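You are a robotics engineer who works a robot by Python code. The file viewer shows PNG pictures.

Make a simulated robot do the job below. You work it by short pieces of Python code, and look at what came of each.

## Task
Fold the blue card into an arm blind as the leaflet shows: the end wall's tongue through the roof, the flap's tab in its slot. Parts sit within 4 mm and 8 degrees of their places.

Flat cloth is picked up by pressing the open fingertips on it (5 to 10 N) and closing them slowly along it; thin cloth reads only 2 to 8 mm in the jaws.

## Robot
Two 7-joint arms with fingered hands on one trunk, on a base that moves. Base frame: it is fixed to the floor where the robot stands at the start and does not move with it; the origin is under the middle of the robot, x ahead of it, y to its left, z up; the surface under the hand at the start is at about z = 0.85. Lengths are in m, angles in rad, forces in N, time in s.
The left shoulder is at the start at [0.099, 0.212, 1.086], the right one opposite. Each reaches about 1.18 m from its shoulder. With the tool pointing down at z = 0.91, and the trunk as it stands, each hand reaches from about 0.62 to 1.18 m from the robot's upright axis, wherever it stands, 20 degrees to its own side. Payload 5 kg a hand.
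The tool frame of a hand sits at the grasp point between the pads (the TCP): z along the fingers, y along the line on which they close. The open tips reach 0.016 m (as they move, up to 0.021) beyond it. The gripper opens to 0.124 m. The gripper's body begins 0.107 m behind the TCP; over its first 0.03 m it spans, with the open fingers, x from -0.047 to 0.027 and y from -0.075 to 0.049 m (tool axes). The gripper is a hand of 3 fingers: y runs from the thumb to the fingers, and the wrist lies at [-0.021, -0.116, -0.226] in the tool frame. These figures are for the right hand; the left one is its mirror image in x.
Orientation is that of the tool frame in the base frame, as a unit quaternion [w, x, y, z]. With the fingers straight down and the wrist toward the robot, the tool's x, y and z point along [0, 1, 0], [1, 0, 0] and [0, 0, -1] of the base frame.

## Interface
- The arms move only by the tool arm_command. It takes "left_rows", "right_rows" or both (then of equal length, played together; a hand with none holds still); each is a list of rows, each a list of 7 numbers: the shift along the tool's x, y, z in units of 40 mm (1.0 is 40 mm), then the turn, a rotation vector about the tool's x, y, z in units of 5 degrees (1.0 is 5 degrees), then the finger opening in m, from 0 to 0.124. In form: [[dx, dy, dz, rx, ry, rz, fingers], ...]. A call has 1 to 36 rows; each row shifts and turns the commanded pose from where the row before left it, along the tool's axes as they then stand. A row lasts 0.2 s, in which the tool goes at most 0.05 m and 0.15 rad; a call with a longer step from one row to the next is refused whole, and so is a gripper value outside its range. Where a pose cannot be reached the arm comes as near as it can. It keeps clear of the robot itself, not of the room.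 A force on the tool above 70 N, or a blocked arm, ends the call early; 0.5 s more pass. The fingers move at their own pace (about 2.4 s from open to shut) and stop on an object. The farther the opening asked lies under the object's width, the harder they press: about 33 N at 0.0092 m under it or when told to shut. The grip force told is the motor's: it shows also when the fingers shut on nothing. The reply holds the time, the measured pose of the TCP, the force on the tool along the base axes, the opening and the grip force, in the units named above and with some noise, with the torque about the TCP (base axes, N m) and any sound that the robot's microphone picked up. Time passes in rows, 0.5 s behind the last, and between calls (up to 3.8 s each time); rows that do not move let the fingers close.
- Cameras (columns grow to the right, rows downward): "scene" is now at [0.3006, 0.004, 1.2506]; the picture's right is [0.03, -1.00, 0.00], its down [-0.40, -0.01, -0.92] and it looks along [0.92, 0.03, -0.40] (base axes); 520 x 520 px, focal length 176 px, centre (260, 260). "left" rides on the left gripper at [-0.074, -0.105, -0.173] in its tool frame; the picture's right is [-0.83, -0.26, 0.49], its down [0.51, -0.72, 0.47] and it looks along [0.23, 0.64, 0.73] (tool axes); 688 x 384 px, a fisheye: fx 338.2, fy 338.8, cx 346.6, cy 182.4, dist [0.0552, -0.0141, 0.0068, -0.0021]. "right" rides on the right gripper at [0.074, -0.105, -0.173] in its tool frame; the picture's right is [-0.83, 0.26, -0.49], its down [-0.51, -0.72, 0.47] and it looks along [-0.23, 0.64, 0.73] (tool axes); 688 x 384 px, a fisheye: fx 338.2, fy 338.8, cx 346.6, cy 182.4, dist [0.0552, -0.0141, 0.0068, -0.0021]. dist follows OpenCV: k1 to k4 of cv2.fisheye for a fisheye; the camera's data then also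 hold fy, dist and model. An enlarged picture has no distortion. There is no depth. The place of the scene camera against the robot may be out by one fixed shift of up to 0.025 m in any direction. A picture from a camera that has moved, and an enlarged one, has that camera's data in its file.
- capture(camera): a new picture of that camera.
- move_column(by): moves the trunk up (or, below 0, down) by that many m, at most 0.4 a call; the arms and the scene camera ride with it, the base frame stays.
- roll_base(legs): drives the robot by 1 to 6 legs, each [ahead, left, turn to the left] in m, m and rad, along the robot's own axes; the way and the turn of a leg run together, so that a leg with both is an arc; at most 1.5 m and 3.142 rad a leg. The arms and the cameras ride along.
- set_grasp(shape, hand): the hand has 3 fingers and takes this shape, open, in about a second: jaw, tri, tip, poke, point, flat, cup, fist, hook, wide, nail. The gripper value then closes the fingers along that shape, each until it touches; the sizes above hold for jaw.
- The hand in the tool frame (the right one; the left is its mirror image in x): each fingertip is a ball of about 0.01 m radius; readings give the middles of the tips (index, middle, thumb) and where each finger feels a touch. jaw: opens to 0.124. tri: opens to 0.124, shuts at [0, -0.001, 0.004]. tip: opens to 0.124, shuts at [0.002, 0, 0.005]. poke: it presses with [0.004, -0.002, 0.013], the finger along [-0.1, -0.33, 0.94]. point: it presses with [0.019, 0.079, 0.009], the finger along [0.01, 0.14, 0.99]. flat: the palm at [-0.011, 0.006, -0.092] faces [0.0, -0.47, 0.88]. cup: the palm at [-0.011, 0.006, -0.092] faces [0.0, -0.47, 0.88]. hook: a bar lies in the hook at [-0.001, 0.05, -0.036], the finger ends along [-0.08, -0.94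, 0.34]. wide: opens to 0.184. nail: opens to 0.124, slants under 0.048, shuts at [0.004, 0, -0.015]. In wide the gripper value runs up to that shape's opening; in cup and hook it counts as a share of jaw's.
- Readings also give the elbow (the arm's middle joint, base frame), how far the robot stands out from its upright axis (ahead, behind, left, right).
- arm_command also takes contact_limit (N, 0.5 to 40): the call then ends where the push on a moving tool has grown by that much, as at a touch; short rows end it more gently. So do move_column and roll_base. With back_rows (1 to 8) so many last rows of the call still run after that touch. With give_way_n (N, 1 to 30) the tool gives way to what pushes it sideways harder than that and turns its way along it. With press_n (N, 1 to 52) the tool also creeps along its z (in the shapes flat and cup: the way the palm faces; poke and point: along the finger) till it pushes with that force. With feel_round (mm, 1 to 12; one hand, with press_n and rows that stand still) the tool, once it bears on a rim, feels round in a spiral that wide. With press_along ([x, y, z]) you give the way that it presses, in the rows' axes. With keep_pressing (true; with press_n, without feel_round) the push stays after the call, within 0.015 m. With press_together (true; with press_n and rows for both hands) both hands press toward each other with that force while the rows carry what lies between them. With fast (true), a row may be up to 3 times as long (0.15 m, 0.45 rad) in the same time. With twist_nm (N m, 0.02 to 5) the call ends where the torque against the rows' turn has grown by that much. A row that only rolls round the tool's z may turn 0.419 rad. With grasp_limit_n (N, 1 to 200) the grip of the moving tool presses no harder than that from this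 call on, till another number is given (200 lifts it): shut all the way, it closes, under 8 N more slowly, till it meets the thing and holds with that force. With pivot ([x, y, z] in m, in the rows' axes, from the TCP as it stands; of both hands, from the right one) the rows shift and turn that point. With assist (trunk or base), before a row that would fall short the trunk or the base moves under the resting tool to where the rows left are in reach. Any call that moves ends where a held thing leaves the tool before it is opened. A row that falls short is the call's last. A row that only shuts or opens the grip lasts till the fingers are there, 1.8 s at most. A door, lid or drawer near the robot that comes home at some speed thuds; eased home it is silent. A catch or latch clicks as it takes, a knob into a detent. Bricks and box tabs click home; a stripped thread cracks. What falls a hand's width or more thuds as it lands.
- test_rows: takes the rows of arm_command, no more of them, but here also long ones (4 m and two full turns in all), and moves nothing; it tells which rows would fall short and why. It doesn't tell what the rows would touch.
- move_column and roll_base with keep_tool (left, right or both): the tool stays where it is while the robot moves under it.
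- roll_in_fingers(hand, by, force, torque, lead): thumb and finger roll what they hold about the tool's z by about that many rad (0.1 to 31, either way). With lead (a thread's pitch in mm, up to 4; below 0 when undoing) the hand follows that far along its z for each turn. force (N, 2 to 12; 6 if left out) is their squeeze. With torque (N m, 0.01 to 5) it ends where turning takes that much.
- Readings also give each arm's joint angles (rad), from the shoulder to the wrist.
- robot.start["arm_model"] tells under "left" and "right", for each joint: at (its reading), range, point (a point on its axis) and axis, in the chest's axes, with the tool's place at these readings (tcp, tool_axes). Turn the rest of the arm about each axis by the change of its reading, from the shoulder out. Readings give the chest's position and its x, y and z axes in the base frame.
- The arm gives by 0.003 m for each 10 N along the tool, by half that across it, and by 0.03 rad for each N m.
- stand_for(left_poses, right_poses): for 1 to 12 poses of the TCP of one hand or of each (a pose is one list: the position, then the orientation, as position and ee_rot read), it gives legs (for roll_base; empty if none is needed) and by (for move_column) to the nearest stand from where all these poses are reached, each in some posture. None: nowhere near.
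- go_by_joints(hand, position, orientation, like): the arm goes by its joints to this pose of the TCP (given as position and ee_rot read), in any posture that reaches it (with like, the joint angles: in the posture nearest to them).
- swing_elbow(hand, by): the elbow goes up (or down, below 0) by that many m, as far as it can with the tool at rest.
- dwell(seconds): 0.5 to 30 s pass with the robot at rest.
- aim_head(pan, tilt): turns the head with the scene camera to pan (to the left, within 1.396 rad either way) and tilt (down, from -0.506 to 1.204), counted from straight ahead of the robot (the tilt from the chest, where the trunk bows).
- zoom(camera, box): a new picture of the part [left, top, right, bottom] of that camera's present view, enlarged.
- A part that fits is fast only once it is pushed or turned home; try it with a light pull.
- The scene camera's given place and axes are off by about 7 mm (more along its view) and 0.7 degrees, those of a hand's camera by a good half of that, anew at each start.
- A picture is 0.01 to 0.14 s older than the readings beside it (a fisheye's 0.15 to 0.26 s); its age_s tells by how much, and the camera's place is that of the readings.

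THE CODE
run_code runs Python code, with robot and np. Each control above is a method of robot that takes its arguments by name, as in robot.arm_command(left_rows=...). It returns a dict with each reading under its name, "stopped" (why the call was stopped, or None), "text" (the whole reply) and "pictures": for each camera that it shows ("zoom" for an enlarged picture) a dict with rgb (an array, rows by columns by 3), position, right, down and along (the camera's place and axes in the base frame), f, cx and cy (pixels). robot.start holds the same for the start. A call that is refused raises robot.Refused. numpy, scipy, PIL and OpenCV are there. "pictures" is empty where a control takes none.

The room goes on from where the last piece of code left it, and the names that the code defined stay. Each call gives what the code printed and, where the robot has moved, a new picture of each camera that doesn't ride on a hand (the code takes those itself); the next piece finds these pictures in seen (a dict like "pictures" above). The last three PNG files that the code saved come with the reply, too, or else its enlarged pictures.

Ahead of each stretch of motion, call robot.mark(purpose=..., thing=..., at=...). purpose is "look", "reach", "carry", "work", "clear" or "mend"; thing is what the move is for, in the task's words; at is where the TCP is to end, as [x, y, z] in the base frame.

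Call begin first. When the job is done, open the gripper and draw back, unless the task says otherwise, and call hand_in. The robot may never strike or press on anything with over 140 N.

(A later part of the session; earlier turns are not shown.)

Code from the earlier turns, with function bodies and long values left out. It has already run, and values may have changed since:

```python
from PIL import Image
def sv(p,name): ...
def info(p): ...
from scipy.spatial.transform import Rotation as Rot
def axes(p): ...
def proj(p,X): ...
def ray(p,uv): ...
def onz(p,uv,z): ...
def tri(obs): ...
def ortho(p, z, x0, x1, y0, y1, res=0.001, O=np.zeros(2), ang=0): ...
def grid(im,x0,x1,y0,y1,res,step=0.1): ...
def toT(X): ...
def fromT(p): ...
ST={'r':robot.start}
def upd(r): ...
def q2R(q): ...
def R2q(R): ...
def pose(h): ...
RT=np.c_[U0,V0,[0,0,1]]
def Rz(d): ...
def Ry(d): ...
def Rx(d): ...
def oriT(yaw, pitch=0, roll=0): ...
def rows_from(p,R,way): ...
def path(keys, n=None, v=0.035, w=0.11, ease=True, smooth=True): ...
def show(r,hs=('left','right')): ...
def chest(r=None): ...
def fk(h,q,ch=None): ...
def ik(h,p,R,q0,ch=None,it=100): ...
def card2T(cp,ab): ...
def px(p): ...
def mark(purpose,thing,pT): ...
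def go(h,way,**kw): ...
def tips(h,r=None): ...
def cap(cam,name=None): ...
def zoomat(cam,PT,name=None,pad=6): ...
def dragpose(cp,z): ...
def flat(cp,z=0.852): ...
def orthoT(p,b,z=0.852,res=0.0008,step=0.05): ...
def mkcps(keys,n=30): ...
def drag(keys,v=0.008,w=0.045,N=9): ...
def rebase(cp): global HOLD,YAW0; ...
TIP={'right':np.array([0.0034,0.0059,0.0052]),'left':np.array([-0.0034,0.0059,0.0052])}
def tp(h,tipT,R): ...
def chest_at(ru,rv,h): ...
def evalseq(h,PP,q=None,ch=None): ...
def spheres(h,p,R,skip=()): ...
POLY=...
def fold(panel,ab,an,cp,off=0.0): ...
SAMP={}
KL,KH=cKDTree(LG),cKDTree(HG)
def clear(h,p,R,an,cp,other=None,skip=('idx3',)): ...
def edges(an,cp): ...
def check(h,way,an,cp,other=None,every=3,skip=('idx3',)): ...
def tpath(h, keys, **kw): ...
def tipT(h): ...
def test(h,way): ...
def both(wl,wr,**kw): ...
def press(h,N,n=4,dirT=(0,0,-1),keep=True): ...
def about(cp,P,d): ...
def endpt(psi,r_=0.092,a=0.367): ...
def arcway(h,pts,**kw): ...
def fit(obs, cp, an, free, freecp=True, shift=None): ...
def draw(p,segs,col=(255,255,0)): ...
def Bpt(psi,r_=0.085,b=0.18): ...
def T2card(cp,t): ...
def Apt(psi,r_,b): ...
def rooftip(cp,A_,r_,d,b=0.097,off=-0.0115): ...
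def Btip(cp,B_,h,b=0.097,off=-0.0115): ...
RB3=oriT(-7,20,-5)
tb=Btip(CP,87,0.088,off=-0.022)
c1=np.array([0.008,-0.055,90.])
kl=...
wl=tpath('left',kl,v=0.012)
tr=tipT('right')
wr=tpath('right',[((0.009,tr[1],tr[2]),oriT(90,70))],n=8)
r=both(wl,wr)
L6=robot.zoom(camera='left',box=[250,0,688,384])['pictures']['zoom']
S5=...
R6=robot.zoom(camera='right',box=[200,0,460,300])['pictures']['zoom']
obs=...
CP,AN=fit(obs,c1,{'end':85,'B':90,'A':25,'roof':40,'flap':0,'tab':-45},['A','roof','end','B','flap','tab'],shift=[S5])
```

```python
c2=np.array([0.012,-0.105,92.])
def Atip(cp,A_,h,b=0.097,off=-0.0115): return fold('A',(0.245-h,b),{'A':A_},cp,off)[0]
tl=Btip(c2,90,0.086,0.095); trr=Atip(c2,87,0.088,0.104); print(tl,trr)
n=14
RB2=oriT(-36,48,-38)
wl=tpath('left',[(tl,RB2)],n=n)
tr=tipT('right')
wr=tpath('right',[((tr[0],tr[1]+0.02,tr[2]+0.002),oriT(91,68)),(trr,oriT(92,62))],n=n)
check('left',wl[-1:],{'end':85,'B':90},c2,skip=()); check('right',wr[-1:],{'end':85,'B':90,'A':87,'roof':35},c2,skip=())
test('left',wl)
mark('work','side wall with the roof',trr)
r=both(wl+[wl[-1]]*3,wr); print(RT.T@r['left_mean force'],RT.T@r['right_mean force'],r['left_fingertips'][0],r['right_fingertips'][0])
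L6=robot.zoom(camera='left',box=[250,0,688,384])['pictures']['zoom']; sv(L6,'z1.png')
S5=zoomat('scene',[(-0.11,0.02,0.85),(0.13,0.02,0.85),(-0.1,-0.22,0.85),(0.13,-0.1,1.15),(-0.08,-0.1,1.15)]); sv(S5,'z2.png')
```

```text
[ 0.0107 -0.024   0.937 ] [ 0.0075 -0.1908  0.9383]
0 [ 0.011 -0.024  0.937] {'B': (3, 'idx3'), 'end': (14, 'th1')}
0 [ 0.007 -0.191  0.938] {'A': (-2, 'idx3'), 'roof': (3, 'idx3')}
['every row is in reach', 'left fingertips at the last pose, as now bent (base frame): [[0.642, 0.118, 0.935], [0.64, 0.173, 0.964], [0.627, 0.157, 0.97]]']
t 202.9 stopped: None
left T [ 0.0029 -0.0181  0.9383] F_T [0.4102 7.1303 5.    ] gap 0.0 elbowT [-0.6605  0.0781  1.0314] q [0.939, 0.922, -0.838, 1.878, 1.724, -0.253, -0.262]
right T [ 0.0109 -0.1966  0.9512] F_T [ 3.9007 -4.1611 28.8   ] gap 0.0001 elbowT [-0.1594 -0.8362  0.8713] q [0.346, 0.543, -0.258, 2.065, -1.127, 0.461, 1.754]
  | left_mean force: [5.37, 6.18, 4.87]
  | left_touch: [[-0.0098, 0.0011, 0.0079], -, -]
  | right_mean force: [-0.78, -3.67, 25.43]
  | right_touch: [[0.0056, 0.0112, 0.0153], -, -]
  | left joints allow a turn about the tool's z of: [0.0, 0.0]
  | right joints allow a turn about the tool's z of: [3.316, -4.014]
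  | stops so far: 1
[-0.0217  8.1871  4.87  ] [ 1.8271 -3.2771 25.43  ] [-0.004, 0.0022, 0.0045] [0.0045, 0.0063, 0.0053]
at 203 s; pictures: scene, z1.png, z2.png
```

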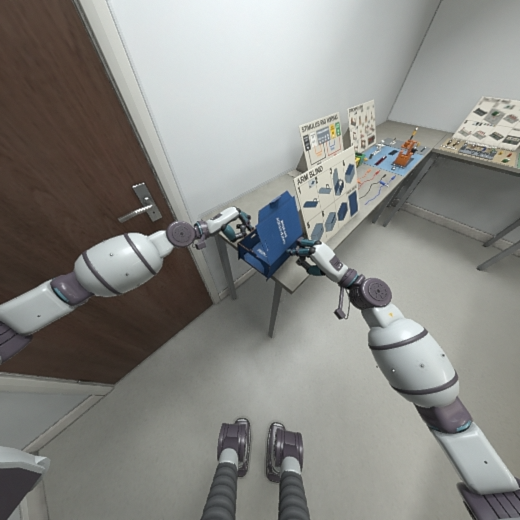

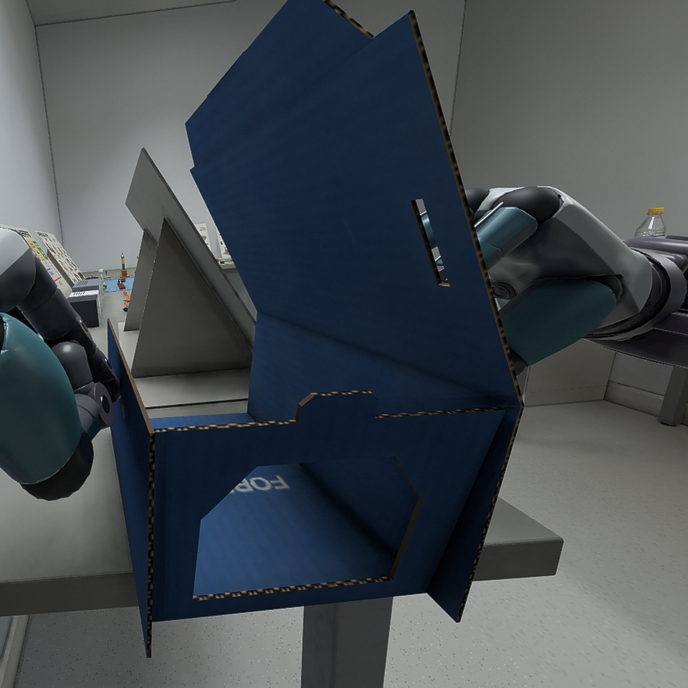

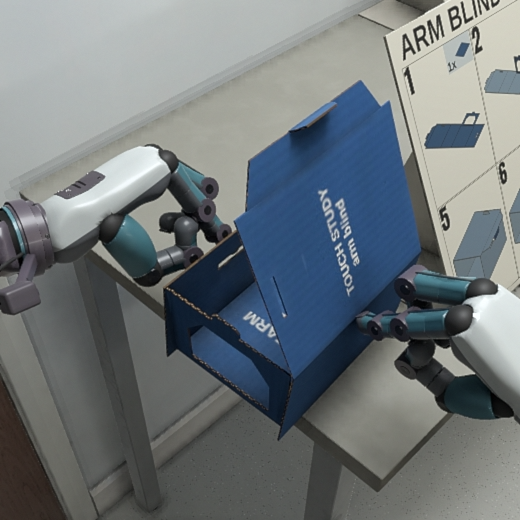

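```python
r=ST['r']; print(r['text'])
for h in('left','right'):
    F=RT.T@r[h+'_force'];M=RT.T@r[h+'_wrist_torque']; print(h,F,M,'line point rel. TCP',np.cross(F,M)/(F@F),toT(tips(h)))
R6=robot.zoom(camera='right',box=[200,50,500,350])['pictures']['zoom']; sv(R6,'z0.png')
S6=zoomat('scene',[(-0.08,-0.15,0.9),(0.08,-0.15,0.9),(-0.08,-0.3,0.85),(0.08,-0.3,1.0),(0,-0.15,1.0)]); sv(S6,'z2.png')
```

```text
time_s: 202.9
left_position: [0.6424, 0.1285, 0.9383]
left_ee_rot: [0.397, 0.825, 0.393, -0.087]
left_force: [5.0, 5.1, 5.0]
left_mean force: [5.37, 6.18, 4.87]
left_wrist_torque: [-0.08, 0.03, 0.02]
left_finger_gap: 0.0
left_gripper_force: 0.1
left_shape: poke
left_fingertips: [[-0.004, 0.0022, 0.0045], [0.0136, -0.0047, -0.0562], [-0.0082, -0.0053, -0.0497]]
left_touch: [[-0.0098, 0.0011, 0.0079], -, -]
left_joint angles: [0.939, 0.922, -0.838, 1.878, 1.724, -0.253, -0.262]
left_elbow: [0.2061, 0.6374, 1.0314]
right_position: [0.531, -0.0111, 0.9512]
right_ee_rot: [0.178, 0.286, 0.8, 0.496]
right_force: [0.2, -5.7, 28.8]
right_mean force: [-0.78, -3.67, 25.43]
right_wrist_torque: [0.59, -0.24, -0.04]
right_finger_gap: 0.0001
right_gripper_force: 0.1
right_shape: poke
right_fingertips: [[0.0045, 0.0063, 0.0053], [-0.0128, -0.0032, -0.0572], [0.008, -0.0045, -0.0502]]
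right_touch: [[0.0056, 0.0112, 0.0153], -, -]
right_joint angles: [0.346, 0.543, -0.258, 2.065, -1.127, 0.461, 1.754]
right_elbow: [-0.0181, -0.3808, 0.8713]
left joints allow a turn about the tool's z of: [0.0, 0.0]
right joints allow a turn about the tool's z of: [3.316, -4.014]
trunk travel left (down, up): [-0.475, 0.088]
robot x, y, heading: [-0.0657, 0.0753, -0.052]
stands out: [0.756, 0.26, 0.673, 0.541]
chest position: [-0.0267, 0.0718, 1.2934]
chest axes: [[0.9206, -0.0495, -0.3874], [0.0536, 0.9986, -0.0003], [0.3869, -0.0205, 0.9219]]
head pan, tilt: [0.099, 0.899]
stops so far: 1
left [0.4102 7.1303 5.    ] [-0.08 -0.03  0.02] line point rel. TCP [ 0.0039 -0.0054  0.0073] [[ 0.0069 -0.0232  0.9384]
 [-0.0329  0.0173  0.967 ]
 [-0.0322 -0.0048  0.9722]]
right [ 3.9007 -4.1611 28.8   ] [ 0.6022  0.2074 -0.04  ] line point rel. TCP [-0.0067  0.0203  0.0038] [[ 0.0061 -0.1892  0.9545]
 [ 0.0253 -0.2488  0.9738]
 [ 0.0043 -0.2438  0.9695]]
at 203 s; pictures: z0.png, z2.png
```

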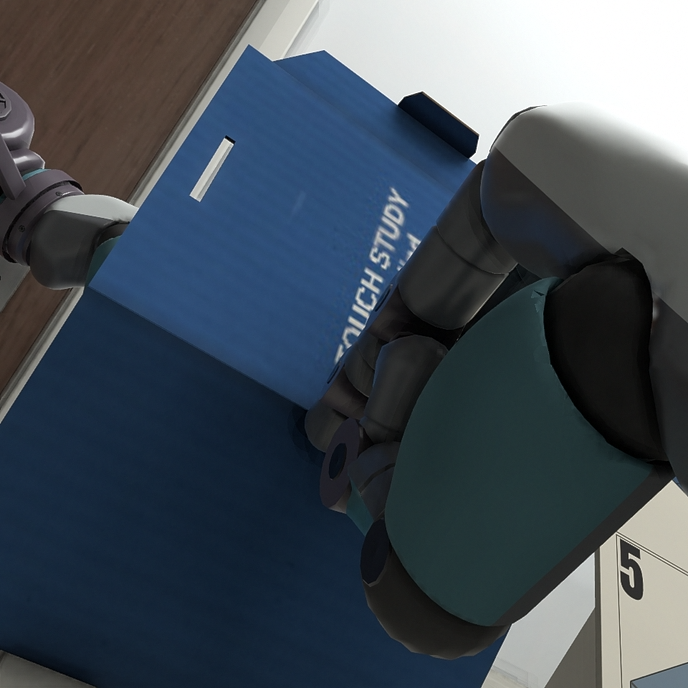

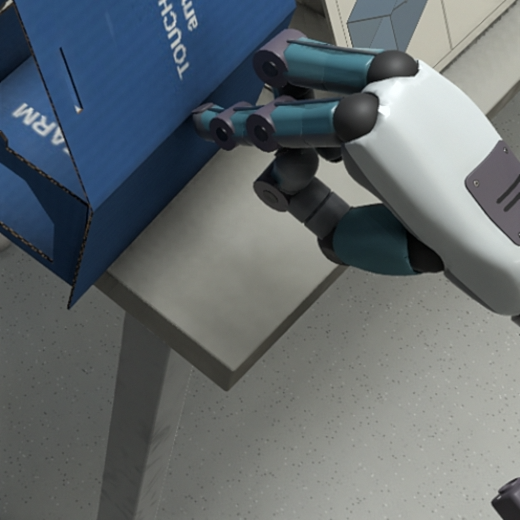

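```python
obs=[(L6,(459,621),'A',(0.245,0.193),0.0),(L6,(520,404),'A',(0.1425,0.193),0.0),(L6,(411,12),'roof',(0,0.193),0.0),(L6,(191,169),'roof',(0,0),0.001),(L6,(148,657),'B',(0.384,0.193),0),(L6,(151,433),'B',(0.4865,0.193),0),(L6,(110,320),'B',(0.4865,0),0),(L6,(257,312),'A',(0.1425,0),0.001),(L6,(376,417),'end',(0.301,0.281),0),(L6,(298,421),'end',(0.33,0.281),0),(L6,(192,599),'end',(0.362,0.19),-0.001),(L6,(392,579),'end',(0.268,0.19),-0.001),(L6,(185,124),'flap',(-0.0295,0.03),0.001),(L6,(412,200),'roof',(0.0555,0.1763),0.001),(L6,(438,286),'roof',(0.0903,0.1763),0.001)]
CP,AN=fit(obs,c2,{'end':84,'B':90,'A':88,'roof':30,'flap':-10,'tab':-80},['A','roof','end','B','flap'])
print(T2card(CP,toT(tips('left'))[0]),T2card(CP,toT(tips('right'))[0]))
CMD={'left':wl[-1][:2],'right':wr[-1][:2]}
for h in CMD: print(h,RT.T@(pose(h)[0]-CMD[h][0]),np.degrees(Rot.from_matrix(pose(h)[1]@CMD[h][1].T).as_rotvec()))
Image.fromarray(draw(L6,edges(AN,CP))).save('z1.png')
```

```text
cp [ 0.0169 -0.0987 92.9663] {'end': 81.7, 'B': 92.4, 'A': 85.8, 'roof': 27.7, 'flap': 5.4, 'tab': -80.0} shift [0. 0. 0.] res mm [4.6 1.4 1.2 2.1 4.8 6.  7.5 2.2 7.  8.1 3.6 1.8 1.1 1.9 3. ]
[0.3904 0.1027] [0.2247 0.112 ]
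left [-0.0046  0.      0.0017] [ 0.0729 -0.1112  0.1384]
right [-0.0009 -0.0018  0.0122] [ 1.215  -1.0736 -0.2417]
at 203 s; pictures: z1.png
```

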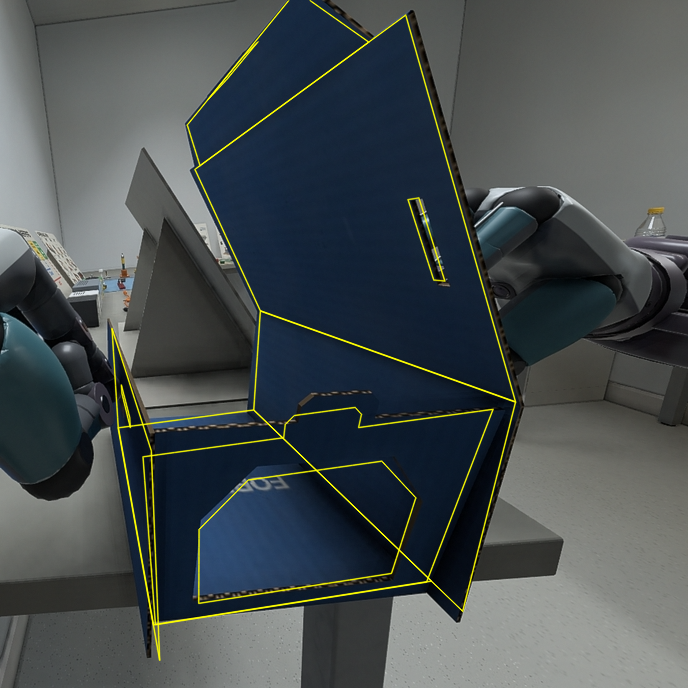

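```python
def tpath2(h,start,keys,**kw):
    p,R=start; K=[(p+R@TIP[h],R,0.0)]+[(fromT(np.array(t,float)),RR,0.0) for t,RR in keys]
    return [(a-b@TIP[h],b,0.0) for a,b,_ in path(K,**kw)]
def ctip(h): p,R=CMD[h]; return toT(p+R@TIP[h])
def both2(wl,wr,**kw):
    a={}
    n=max(len(wl or []),len(wr or []))
    for h,w in(('left',wl),('right',wr)):
        if w: w=w+[w[-1]]*(n-len(w)); a[h+'_rows']=rows_from(*CMD[h],w); CMD[h]=w[-1][:2]
    r=robot.arm_command(**a,**kw); show(r)
    for h in CMD: print(h,'meas-cmd',RT.T@(pose(h)[0]-CMD[h][0]),'tip',toT(tips(h))[0], RT.T@r[h+'_mean force'] if h+'_mean force' in r else '')
    return r
c2=np.array([0.0165,-0.099,93.])
tr=ctip('right'); print(tr,ctip('left'))
wr=tpath2('right',CMD['right'],[(tr+[0,-0.001,0.019],oriT(92,62)),(rooftip(c2,88,28,0.018,0.108,-0.0135),oriT(92,61)),(rooftip(c2,89,28,0.05,0.104,-0.0125),oriT(92,58))],v=0.012)
wl=tpath2('left',CMD['left'],[(ctip('left')+[-0.002,0.007,0],RB2)],n=3)
mark('work','roof',rooftip(c2,89,28,0.05))
r=both2(wl,wr+[wr[-1]]*3)
L6=robot.zoom(camera='left',box=[250,0,688,384])['pictures']['zoom']; sv(L6,'z1.png')
S5=zoomat('scene',[(-0.11,0.02,0.85),(0.13,0.02,0.85),(-0.1,-0.22,0.85),(0.13,-0.1,1.15),(-0.08,-0.1,1.15)]); sv(S5,'z2.png')
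```

```text
[ 0.0075 -0.1908  0.9383] [ 0.0107 -0.024   0.937 ]
t 205.7 stopped: None
left T [ 0.0046 -0.0129  0.935 ] F_T [ 0.0891  5.522  -3.    ] gap 0.0 elbowT [-0.6587  0.072   1.0243] q [0.925, 0.915, -0.813, 1.868, 1.754, -0.269, -0.302]
right T [ 0.016  -0.1654  1.0047] F_T [ 0.2779 -5.3341  2.5   ] gap 0.0001 elbowT [-0.0161 -0.8513  0.9676] q [0.661, 0.829, -0.602, 2.143, -1.463, 0.159, 2.327]
  | left_mean force: [2.66, 2.79, -1.4]
  | left_touch: [[-0.011, 0.0016, 0.0056], -, -]
  | right_mean force: [-2.28, -2.53, 1.54]
  | right_touch: [[0.0069, 0.0021, 0.0132], -, -]
  | left joints allow a turn about the tool's z of: [0.0, 0.0]
  | right joints allow a turn about the tool's z of: [0.0, -4.363]
  | stops so far: 1
left meas-cmd [-0.001  -0.0017 -0.0016] tip [ 0.0085 -0.0179  0.9351] [ 0.1677  3.8512 -1.4   ]
right meas-cmd [-0.0004 -0.0025 -0.    ] tip [ 0.0111 -0.1648  1.0001] [-0.0526 -3.4054  1.54  ]
at 206 s; pictures: scene, z1.png, z2.png
```

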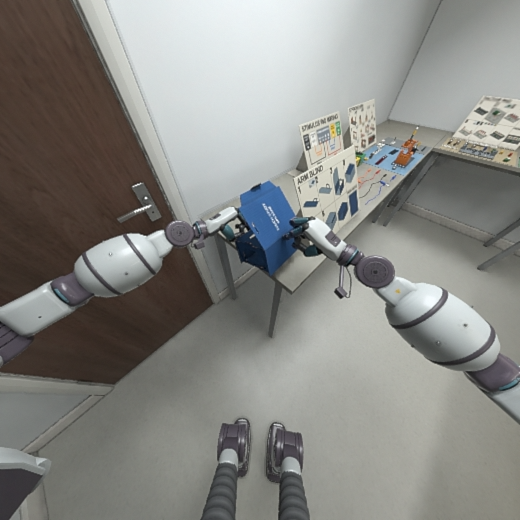

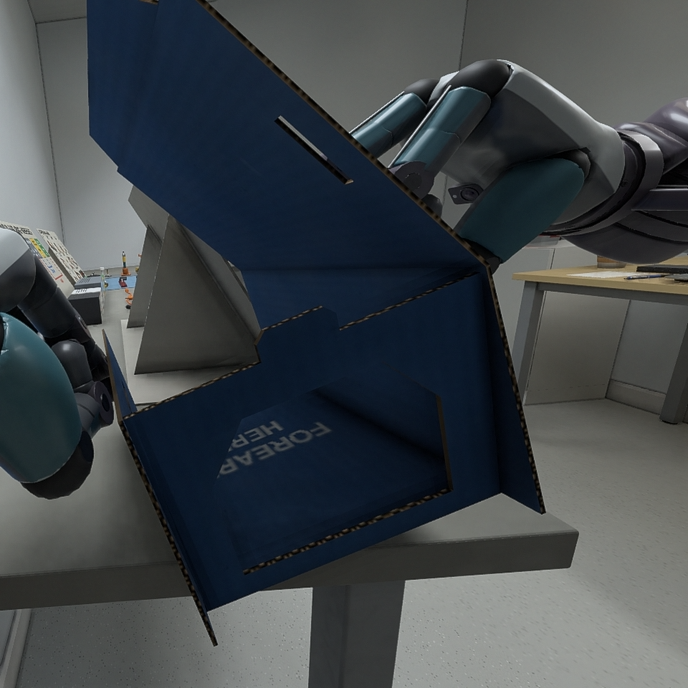

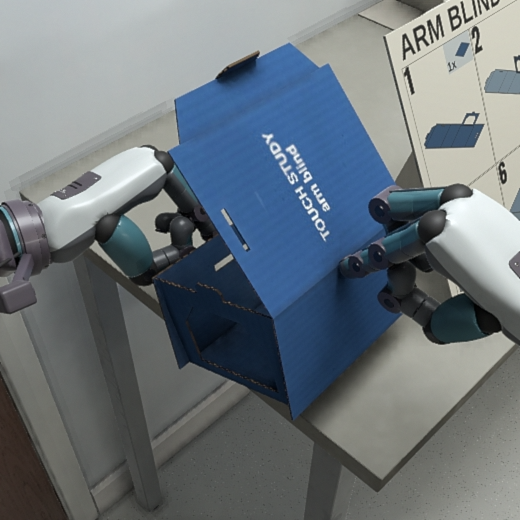

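```python
tr=ctip('right')
wr=tpath2('right',CMD['right'],[((tr[0],-0.186,0.982),oriT(92,60)),((tr[0],-0.205,0.958),oriT(92,62)),((tr[0],-0.232,0.954),oriT(92,62)),((tr[0],-0.255,0.956),oriT(92,60))],v=0.01)
mark('mend','side wall with the roof',(tr[0],-0.255,0.956))
r=both2(None,wr+[wr[-1]]*3); print(r.get('right_touch'))
L6=robot.zoom(camera='left',box=[250,0,688,384])['pictures']['zoom']; sv(L6,'z1.png')
S5=zoomat('scene',[(-0.11,0.02,0.85),(0.13,0.02,0.85),(-0.1,-0.28,0.85),(0.13,-0.2,1.15),(-0.08,-0.2,1.15)]); sv(S5,'z2.png')
```

```text
t 209.3 stopped: None
left T [ 0.0052 -0.014   0.9332] F_T [ 0.6112 -0.3956 -0.7   ] gap 0.0 elbowT [-0.6587  0.072   1.0243] q [0.923, 0.913, -0.815, 1.868, 1.756, -0.269, -0.304]
right T [ 0.0161 -0.2591  0.9559] F_T [-1.2041  0.0104  0.8   ] gap 0.0001 elbowT [-0.1622 -0.8978  0.9033] q [0.237, 0.663, -0.161, 2.149, -1.079, 0.468, 1.787]
  | left_mean force: [0.01, -0.02, 0.01]
  | right_mean force: [-0.44, 0.16, 0.32]
  | right joints allow a turn about the tool's z of: [3.142, -4.014]
  | stops so far: 1
left meas-cmd [-0.0003 -0.0029 -0.0034] tip [ 0.008  -0.02    0.9327] [ 0.0207 -0.0085  0.01  ]
right meas-cmd [-0.0003 -0.0001 -0.001 ] tip [ 0.0122 -0.2552  0.9555] [-0.4366 -0.169   0.32  ]
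None
at 209 s; pictures: scene, z1.png, z2.png
```

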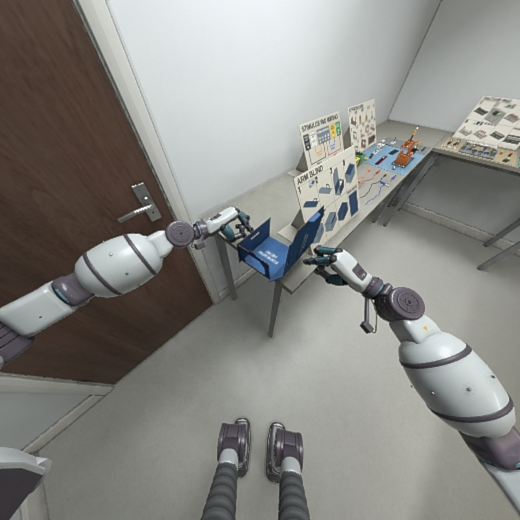

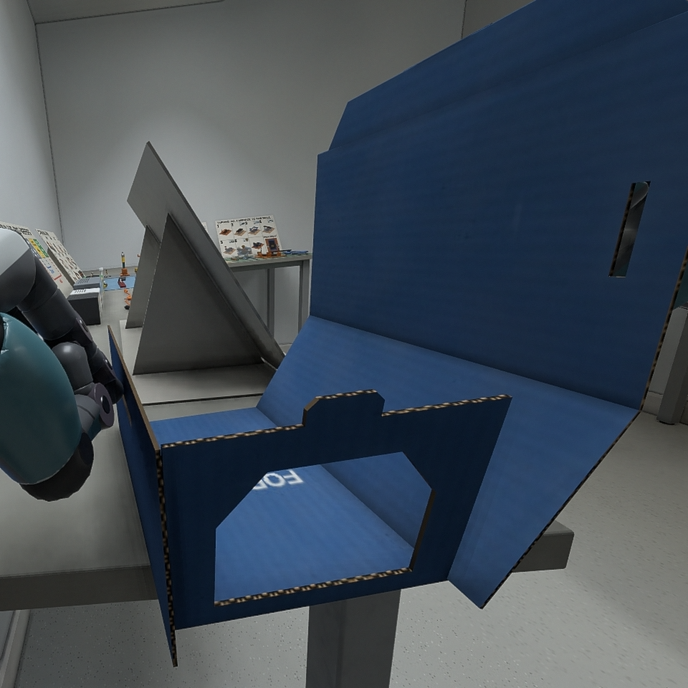

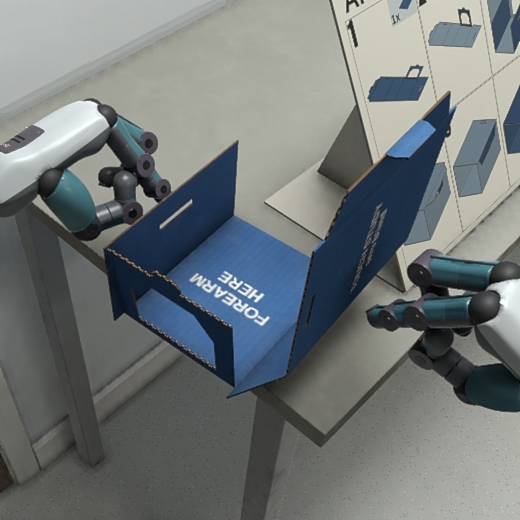

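```python
def sync():
    for h in('left','right'): CMD[h]=pose(h)
sync()
obs=[(L6,(481,607),'A',(0.245,0.193),0.0),(L6,(641,410),'A',(0.1425,0.193),0.0),(L6,(318,155),'roof',(0,0),0.001),(L6,(175,666),'B',(0.384,0.193),0),(L6,(158,449),'B',(0.4865,0.193),0),(L6,(109,326),'B',(0.4865,0),0),(L6,(310,316),'A',(0.1425,0),0.001),(L6,(257,408),'A',(0.245,0),0.001),(L6,(383,414),'end',(0.301,0.281),0),(L6,(304,425),'end',(0.33,0.281),0),(L6,(215,606),'end',(0.362,0.19),-0.001),(L6,(413,571),'end',(0.268,0.19),-0.001),(L6,(511,397),'end',(0.2475,0.281),0),(L6,(348,102),'flap',(-0.0295,0.03),0.001),(L6,(631,184),'roof',(0.0555,0.1763),0.001),(L6,(610,277),'roof',(0.0903,0.1763),0.001)]
CP,AN=fit(obs,c2,{'end':84,'B':90,'A':62,'roof':30,'flap':-10,'tab':-80},['A','roof','end','B','flap'])
Image.fromarray(draw(L6,edges(AN,CP))).save('z1.png')
print(clear('left',*pose('left'),AN,CP,skip=()),clear('right',*pose('right'),AN,CP,skip=()))
print(T2card(CP,tipT('left')),T2card(CP,tipT('right')))
```

```text
cp [ 0.0119 -0.0975 94.1285] {'end': 82.9, 'B': 90.2, 'A': 57.1, 'roof': 32.0, 'flap': -0.9, 'tab': -80.0} shift [0. 0. 0.] res mm [1.  1.2 0.4 0.2 0.7 2.  0.9 2.9 1.  0.4 0.5 0.5 1.1 0.5 0.5 0.6]
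{'B': (-1, 'idx3'), 'end': (16, 'th1')} {'A': (25, 'idx3'), 'roof': (18, 'idx3')}
[0.3921 0.0945] [0.1573 0.1079]
at 209 s; pictures: z1.png
```

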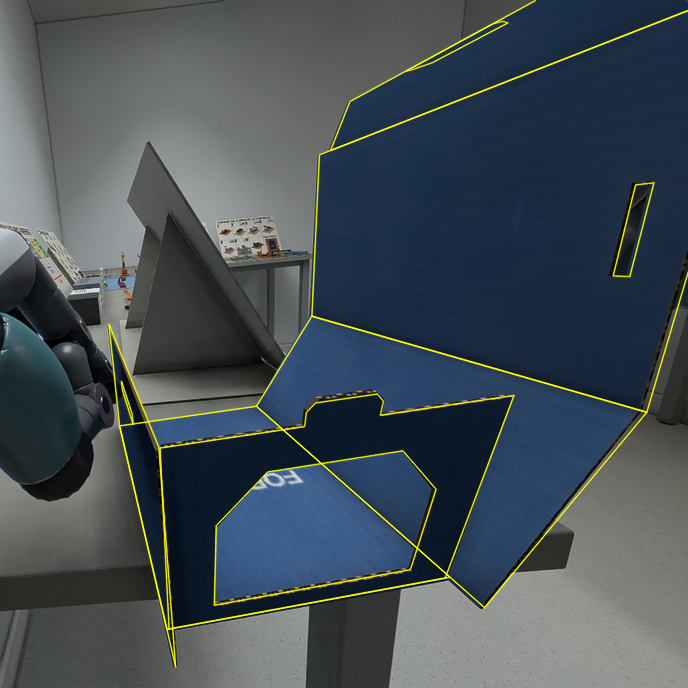

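```python
for A_,r_ in[(75,38),(89,48),(90,55),(90,60),(90,66),(90,72),(90,80)]:
    print(A_,r_,clear('left',*pose('left'),{**AN,'A':A_,'roof':r_},CP))
c2=CP.copy(); c2[1]-=0.001
bR=0.098
st=[(57,32,0.085,62),(75,38,0.082,56),(89,47,0.078,48),(90,60,0.076,42)]
kr=[(rooftip(c2,57,32,0.06,bR,-0.024),oriT(93,61))]+[(rooftip(c2,a,b,d,bR,-0.0125),oriT(94,pt)) for a,b,d,pt in st]
for (t,RR),(a,b,d,pt) in zip(kr[1:],st): print(t,clear('right',*tp('right',t,RR),{**AN,'A':a,'roof':b},CP))
wr=tpath2('right',CMD['right'],kr,v=0.014); print(len(wr)); test('right',wr)
q=ST['r']['right_joint angles']
for pp,RR,_ in wr: q,e,pts=ik('right',pp,RR,q)
print(q,toT(pts[3]),toT(pts[5]))
```

```text
75 38 {'B': (3, 'th2'), 'end': (16, 'th1')}
89 48 {'B': (3, 'th2'), 'end': (16, 'th1')}
90 55 {'B': (3, 'th2'), 'end': (16, 'th1')}
90 60 {'B': (3, 'th2'), 'flap': (33, 'idx1'), 'tab': (33, 'idx1'), 'end': (16, 'th1')}
90 66 {'B': (3, 'th2'), 'roof': (35, 'idx1'), 'flap': (18, 'idx1'), 'tab': (18, 'idx1'), 'end': (16, 'th1')}
90 72 {'B': (3, 'th2'), 'roof': (24, 'idx1'), 'flap': (4, 'idx1'), 'tab': (4, 'idx1'), 'end': (16, 'th1')}
90 80 {'B': (3, 'th2'), 'roof': (12, 'th3'), 'flap': (-12, 'idx1'), 'tab': (-12, 'idx1'), 'end': (16, 'th1')}
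[ 0.0205 -0.2375  1.0217] {'roof': (15, 'idx2'), 'flap': (26, 'mid1'), 'tab': (30, 'mid1')}
[ 0.0159 -0.1739  1.0304] {'roof': (21, 'idx2'), 'flap': (43, 'idx2')}
[ 0.0122 -0.1224  1.0167] {'roof': (24, 'idx2')}
[ 0.0112 -0.1085  1.0023] {'A': (38, 'th1'), 'roof': (25, 'idx2')}
17
['every row is in reach', 'right fingertips at the last pose, as now bent (base frame): [[0.589, 0.056, 1.002], [0.576, 0.01, 1.044], [0.562, 0.026, 1.039]]']
[ 0.8745  0.7167 -0.6627  2.1085 -2.085   0.5484  3.002 ] [ 0.0218 -0.7687  0.9633] [ 0.0534 -0.3467  1.0945]
at 209 s; pictures: scene
```

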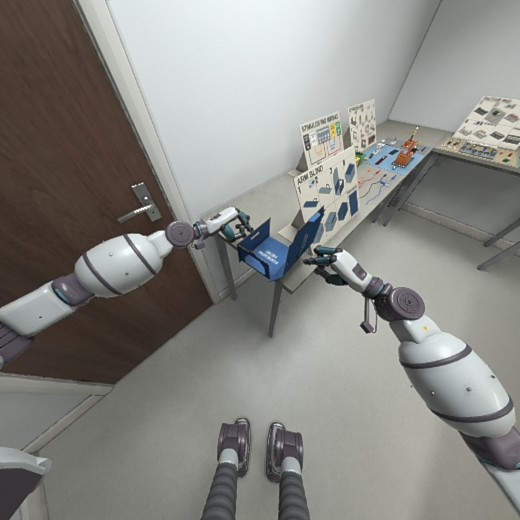

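```python
for yaw in (94,80,68):
    st=[(57,32,0.085,60,90),(75,38,0.082,52,(90+yaw)/2),(89,47,0.078,44,yaw),(90,60,0.076,38,yaw),(90,75,0.076,32,yaw),(90,90,0.076,28,yaw)]
    kr=[(rooftip(c2,57,32,0.06,bR,-0.024),oriT(91,60))]+[(rooftip(c2,a,b,d,bR,-0.0125),oriT(y,pt)) for a,b,d,pt,y in st]
    wr=tpath2('right',CMD['right'],kr,v=0.014); test('right',wr)
    q=ST['r']['right_joint angles']
    for i,(pp,RR,_) in enumerate(wr):
        q,e,pts=ik('right',pp,RR,q)
        if i%4==0 or i==len(wr)-1: print(i,round(e,3),np.round(q,2),np.round(toT(pts[3]),2))
    print(clear('right',*wr[-1][:2],{**AN,'A':90,'roof':90},CP))
```

```text
['every row is in reach', 'right fingertips at the last pose, as now bent (base frame): [[0.598, 0.069, 0.965], [0.592, 0.032, 1.017], [0.577, 0.048, 1.011]]']
0 0.0 [ 0.25  0.68 -0.17  2.16 -1.09  0.45  1.81] [-0.15 -0.9   0.91]
4 0.0 [ 0.34  0.8  -0.24  2.22 -1.16  0.31  2.  ] [-0.1  -0.91  0.94]
8 0.0 [ 0.95  1.12 -0.95  2.23 -1.34 -0.08  2.4 ] [ 0.05 -0.9   1.09]
12 0.0 [ 1.58  1.06 -1.58  2.17 -0.76 -0.2   2.  ] [ 0.12 -0.82  1.18]
16 0.0 [ 2.01  0.88 -2.02  2.1  -0.38 -0.27  1.85] [ 0.16 -0.72  1.28]
19 0.0 [ 2.14  0.76 -2.18  2.06 -0.25 -0.28  1.83] [ 0.16 -0.67  1.33]
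{'A': (17, 'th1'), 'roof': (17, 'th1')}
['every row is in reach', 'right fingertips at the last pose, as now bent (base frame): [[0.598, 0.069, 0.966], [0.583, 0.035, 1.018], [0.572, 0.053, 1.011]]']
0 0.0 [ 0.25  0.68 -0.17  2.16 -1.09  0.45  1.81] [-0.15 -0.9   0.91]
4 0.0 [ 0.34  0.8  -0.24  2.22 -1.16  0.31  2.  ] [-0.1  -0.91  0.94]
8 0.0 [ 1.05  1.15 -1.1   2.27 -0.99 -0.23  2.06] [ 0.06 -0.9   1.11]
12 0.0 [ 1.49  1.04 -1.51  2.27 -0.44 -0.47  1.65] [ 0.12 -0.82  1.16]
16 0.0 [ 1.74  0.9  -1.72  2.2  -0.03 -0.61  1.43] [ 0.15 -0.74  1.2 ]
19 0.0 [ 1.83  0.83 -1.81  2.15  0.14 -0.63  1.36] [ 0.16 -0.7   1.23]
{'A': (18, 'th1'), 'roof': (17, 'th1')}
['every row is in reach', 'right fingertips at the last pose, as now bent (base frame): [[0.598, 0.069, 0.966], [0.576, 0.039, 1.017], [0.57, 0.059, 1.011]]']
0 0.0 [ 0.25  0.68 -0.17  2.16 -1.09  0.45  1.81] [-0.15 -0.9   0.91]
4 0.0 [ 0.34  0.8  -0.24  2.22 -1.16  0.31  2.  ] [-0.1  -0.91  0.94]
8 0.0 [ 1.06  1.14 -1.12  2.3  -0.85 -0.32  1.9 ] [ 0.06 -0.89  1.11]
12 0.0 [ 1.36  0.99 -1.4   2.33 -0.36 -0.7   1.51] [ 0.11 -0.81  1.12]
16 0.0 [ 1.51  0.84 -1.49  2.26 -0.02 -0.92  1.34] [ 0.13 -0.73  1.13]
19 0.0 [ 1.56  0.79 -1.53  2.21  0.14 -0.95  1.27] [ 0.14 -0.7   1.14]
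{'A': (19, 'th1'), 'roof': (17, 'th1')}
at 209 s; pictures: scene
```

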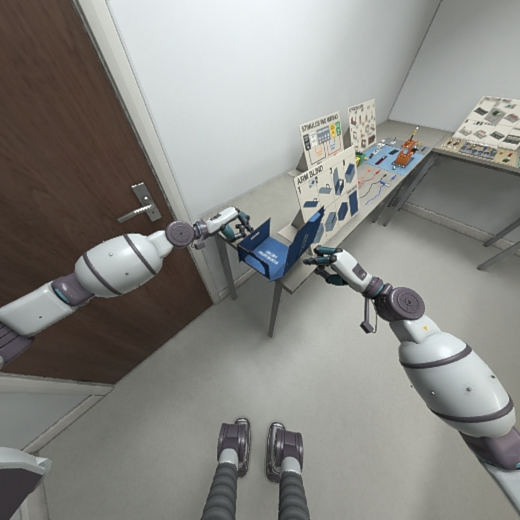

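```python
yaw=80
st=[(57,32,0.085,60,90),(75,38,0.082,52,85),(89,47,0.078,44,yaw),(90,60,0.076,38,yaw)]
kr=[(rooftip(c2,57,32,0.06,bR,-0.024),oriT(91,60))]+[(rooftip(c2,a,b,d,bR,-0.0125),oriT(y,pt)) for a,b,d,pt,y in st]
wr=tpath2('right',CMD['right'],kr,v=0.013)
mark('work','roof',kr[-1][0])
r=both2(None,wr+[wr[-1]]*2,contact_limit=6); print(r.get('right_touch'),r.get('left_touch'))
L6=robot.zoom(camera='left',box=[250,0,688,384])['pictures']['zoom']; sv(L6,'z1.png')
S5=zoomat('scene',[(-0.11,0.04,0.85),(0.13,0.04,0.85),(-0.1,-0.2,0.85),(0.13,-0.0,1.05),(-0.08,0.02,1.05)]); sv(S5,'z2.png')
```

```text
t 218.5 stopped: None
left T [ 0.0051 -0.014   0.9333] F_T [ 0.1402 -1.0725  0.4   ] gap 0.0 elbowT [-0.6587  0.072   1.0243] q [0.923, 0.913, -0.815, 1.868, 1.756, -0.269, -0.304]
right T [ 0.0124 -0.1133  1.0044] F_T [ 0.7523 -0.4051  0.2   ] gap 0.0001 elbowT [ 0.1448 -0.7523  1.1916] q [1.681, 0.927, -1.667, 2.222, -0.086, -0.593, 1.436]
  | left_mean force: [0.74, 0.13, 0.05]
  | right_mean force: [0.43, -0.5, 0.56]
  | right_touch: [[0.0082, 0.006, 0.0152], -, -]
  | right joints allow a turn about the tool's z of: [2.094, -5.236]
  | stops so far: 1
left meas-cmd [-0.0001  0.      0.0001] tip [ 0.0098 -0.0198  0.9341] [0.4718 0.5848 0.05  ]
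right meas-cmd [-0.0022 -0.0007 -0.0003] tip [ 0.0084 -0.1088  1.0018] [ 0.6528 -0.0937  0.56  ]
[[0.0082, 0.006, 0.0152], None, None] None
at 219 s; pictures: scene, z1.png, z2.png
```

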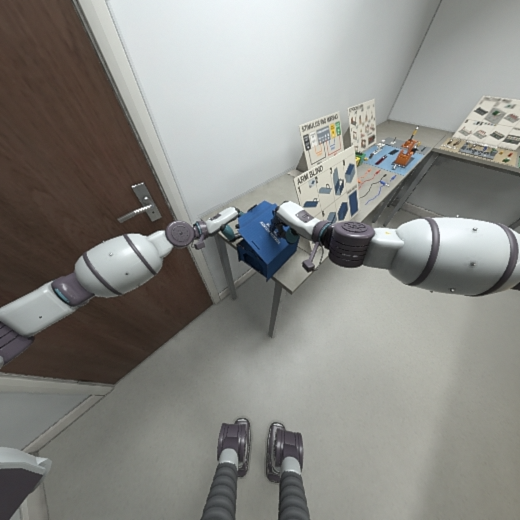

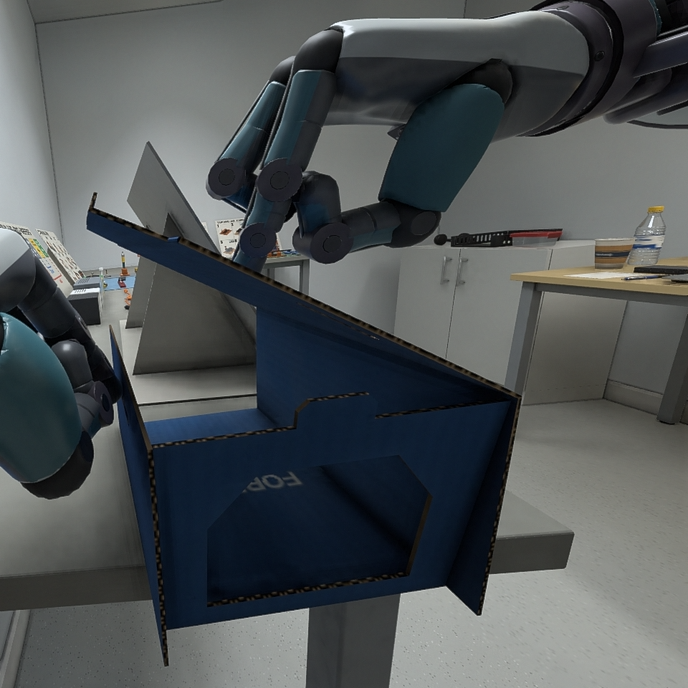

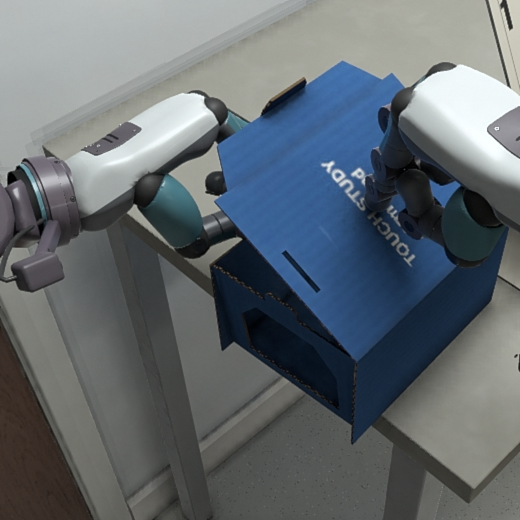

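```python
obs=[(L6,(479,614),'A',(0.245,0.193),0.0),(L6,(519,398),'A',(0.1425,0.193),0.0),(L6,(166,665),'B',(0.384,0.193),0),(L6,(150,449),'B',(0.4865,0.193),0),(L6,(112,324),'B',(0.4865,0),0),(L6,(257,307),'A',(0.1425,0),0.001),(L6,(257,408),'A',(0.245,0),0.001),(L6,(376,416),'end',(0.301,0.281),0),(L6,(295,428),'end',(0.33,0.281),0),(L6,(207,606),'end',(0.362,0.19),-0.001),(L6,(409,575),'end',(0.268,0.19),-0.001),(L6,(510,401),'end',(0.2475,0.281),0),(L6,(169,238),'roof',(0,0.193),0),(L6,(93,210),'tab',(-0.0295,0.119),0)]
CP,AN=fit(obs,c2,{'end':84,'B':90,'A':90,'roof':60,'flap':0,'tab':-80},['A','roof','end','B'])
def Etip(cp,e,h,a=0.368,off=-0.0115): return fold('end',(a,0.179+h),{'end':e},cp,off)[0]
RE=oriT(8,68)
t0=ctip('left')
kl=[(t0+[-0.02,0.022,-0.008],oriT(-30,54,-32)),((-0.10,0.0,0.915),oriT(-10,62,-14)),(Etip(CP,83,0.07,off=-0.03),oriT(5,67,-3)),(Etip(CP,83,0.07,off=-0.0145),RE)]
wl=tpath2('left',CMD['left'],kl,v=0.02); wl=[(*CMD['left'],0.0)]*2+wl
wr=tpath2('right',CMD['right'],[(rooftip(CP,90,74,0.076,bR,-0.0125),oriT(80,32))],n=6)
an=[{**AN,'roof':min(74,60+14*(i+1)/6),'tab':0} for i in range(len(wl))]
check('left',wl,an,CP,every=1,skip=()); test('left',wl)
print(clear('left',*tp('left',Etip(CP,90,0.07),RE),{**AN,'roof':90,'end':90},CP))
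R6=zoomat('right',[(-0.1,-0.02,0.95),(-0.1,-0.18,0.95),(-0.04,-0.18,0.95),(-0.04,-0.02,1.02)]); Image.fromarray(draw(R6,edges(AN,CP))).save('z0.png')
```

```text
cp [ 0.0113 -0.0963 92.5143] {'end': 82.7, 'B': 91.0, 'A': 90.2, 'roof': 59.8, 'flap': 0.0, 'tab': -80.0} shift [0. 0. 0.] res mm [1.  1.1 0.5 1.2 0.9 0.8 1.4 1.3 0.2 0.4 0.6 1.  3.2 3.3]
0 [ 0.008 -0.02   0.934] {'B': (0, 'idx3'), 'roof': (41, 'idx1'), 'flap': (24, 'idx1'), 'tab': (20, 'idx1'), 'end': (13, 'th1')}
1 [ 0.008 -0.02   0.934] {'B': (0, 'idx3'), 'roof': (36, 'idx1'), 'flap': (18, 'idx1'), 'tab': (14, 'idx1'), 'end': (13, 'th1')}
2 [ 0.002 -0.013  0.931] {'B': (7, 'idx3'), 'roof': (39, 'idx1'), 'flap': (20, 'idx1'), 'tab': (18, 'idx1'), 'end': (14, 'th1')}
3 [-0.008 -0.001  0.927] {'B': (19, 'idx3'), 'flap': (28, 'idx1'), 'tab': (30, 'idx1'), 'end': (21, 'th1')}
4 [-0.021  0.008  0.923] {'B': (27, 'th2'), 'flap': (31, 'idx1'), 'tab': (40, 'idx1'), 'end': (30, 'th2')}
5 [-0.041  0.013  0.92 ] {'B': (30, 'th2'), 'flap': (32, 'idx1'), 'end': (30, 'th2')}
6 [-0.064  0.013  0.917] {'B': (35, 'th2'), 'flap': (43, 'idx1'), 'end': (37, 'th2')}
7 [-0.086  0.008  0.916] {'B': (31, 'idx3'), 'end': (31, 'idx3')}
8 [-0.101 -0.001  0.915] {'B': (24, 'idx3'), 'end': (26, 'idx3')}
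9 [-0.111 -0.02   0.915] {'B': (14, 'idx3'), 'end': (18, 'idx3')}
10 [-0.114 -0.041  0.916] {'B': (14, 'idx3'), 'end': (18, 'idx3')}
11 [-0.107 -0.049  0.917] {'B': (12, 'idx3'), 'end': (11, 'idx3')}
12 [-0.096 -0.047  0.919] {'B': (4, 'idx3'), 'roof': (35, 'mid1'), 'end': (1, 'idx3')}
['every row is in reach', 'left fingertips at the last pose, as now bent (base frame): [[0.55, 0.172, 0.921], [0.51, 0.218, 0.937], [0.502, 0.197, 0.935]]']
{'B': (10, 'idx2'), 'roof': (6, 'idx2'), 'flap': (25, 'idx2'), 'end': (15, 'idx2')}
at 219 s; pictures: scene, z0.png
```

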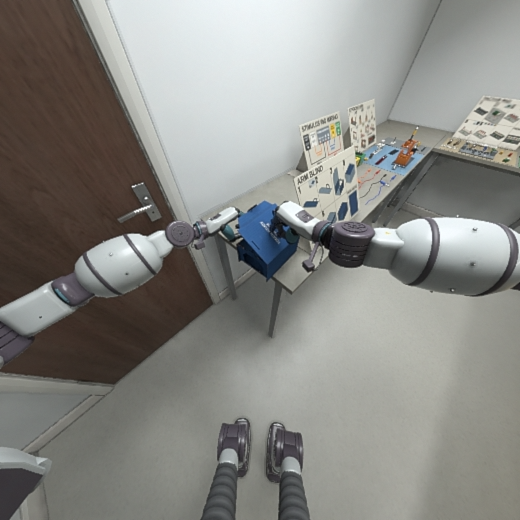

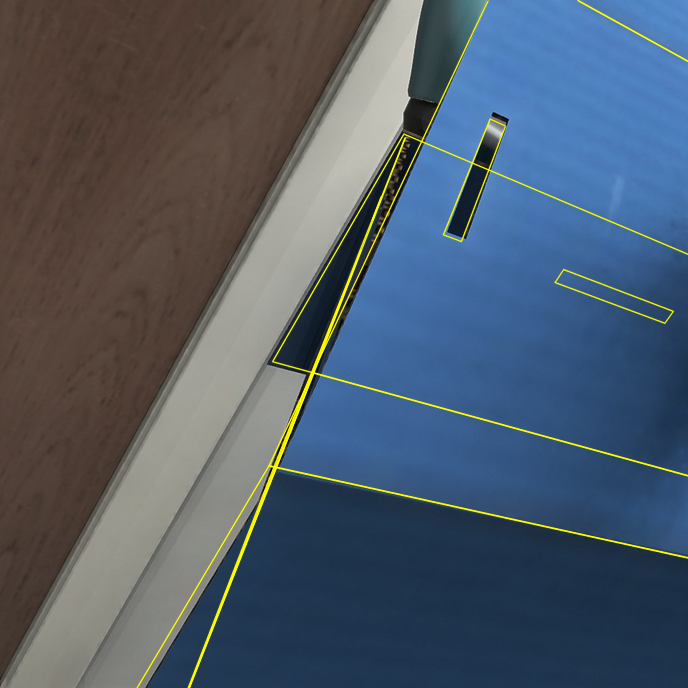

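```python
hE=0.066
kl=[(t0+[-0.02,0.022,-0.008],oriT(-30,54,-32)),((-0.10,0.0,0.913),oriT(-10,62,-14)),(Etip(CP,83,hE,off=-0.032),oriT(5,67,-3)),(Etip(CP,83,hE,off=-0.017),RE)]
wl=tpath2('left',CMD['left'],kl,v=0.02); wl=[(*CMD['left'],0.0)]*2+wl
mark('work','roof',kl[-1][0])
r=both2(wl+[wl[-1]]*2,wr); print(r.get('right_touch'),r.get('left_touch'))
EW=[(-0.085,-0.01,0.85),(-0.085,-0.18,0.85),(-0.085,-0.18,0.96),(-0.085,-0.02,1.0)]
L6=zoomat('left',EW); sv(L6,'z1.png')
R6=zoomat('right',[(-0.1,-0.02,0.95),(-0.1,-0.18,0.95),(-0.04,-0.18,0.95),(-0.04,-0.02,1.0)]); sv(R6,'z0.png')
S5=zoomat('scene',[(-0.11,0.0,0.85),(0.0,0.0,0.85),(-0.1,-0.18,0.85),(-0.0,-0.18,0.97),(-0.08,0.02,1.0)]); sv(S5,'z2.png')
```

```text
t 221.8 stopped: None
left T [-0.1038 -0.043   0.9156] F_T [ 0.2917  0.1221 -0.2   ] gap 0.0 elbowT [-0.7293 -0.2838  0.8326] q [0.11, 0.26, -0.007, 2.096, 1.991, -0.377, -1.642]
right T [ 0.0118 -0.1008  0.989 ] F_T [-0.9972 -0.0745  0.1   ] gap 0.0001 elbowT [ 0.1527 -0.7182  1.2163] q [1.787, 0.867, -1.761, 2.183, 0.077, -0.62, 1.382]
  | left_mean force: [-0.12, -0.2, -0.34]
  | right_mean force: [0.12, -0.28, 0.59]
  | right_touch: [[0.0071, 0.0034, 0.0135], -, -]
  | left joints allow a turn about the tool's z of: [5.061, -2.443]
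  | right joints allow a turn about the tool's z of: [2.094, -5.236]
  | stops so far: 1
left meas-cmd [-0.0003  0.0004  0.0011] tip [-0.0993 -0.0456  0.9152] [ 0.0412 -0.2296 -0.34  ]
right meas-cmd [-0.0014 -0.0007 -0.0002] tip [ 0.0072 -0.0985  0.9856] [ 0.2746 -0.1319  0.59  ]
[[0.0071, 0.0034, 0.0135], None, None] None
at 222 s; pictures: scene, z1.png, z0.png, z2.png
```

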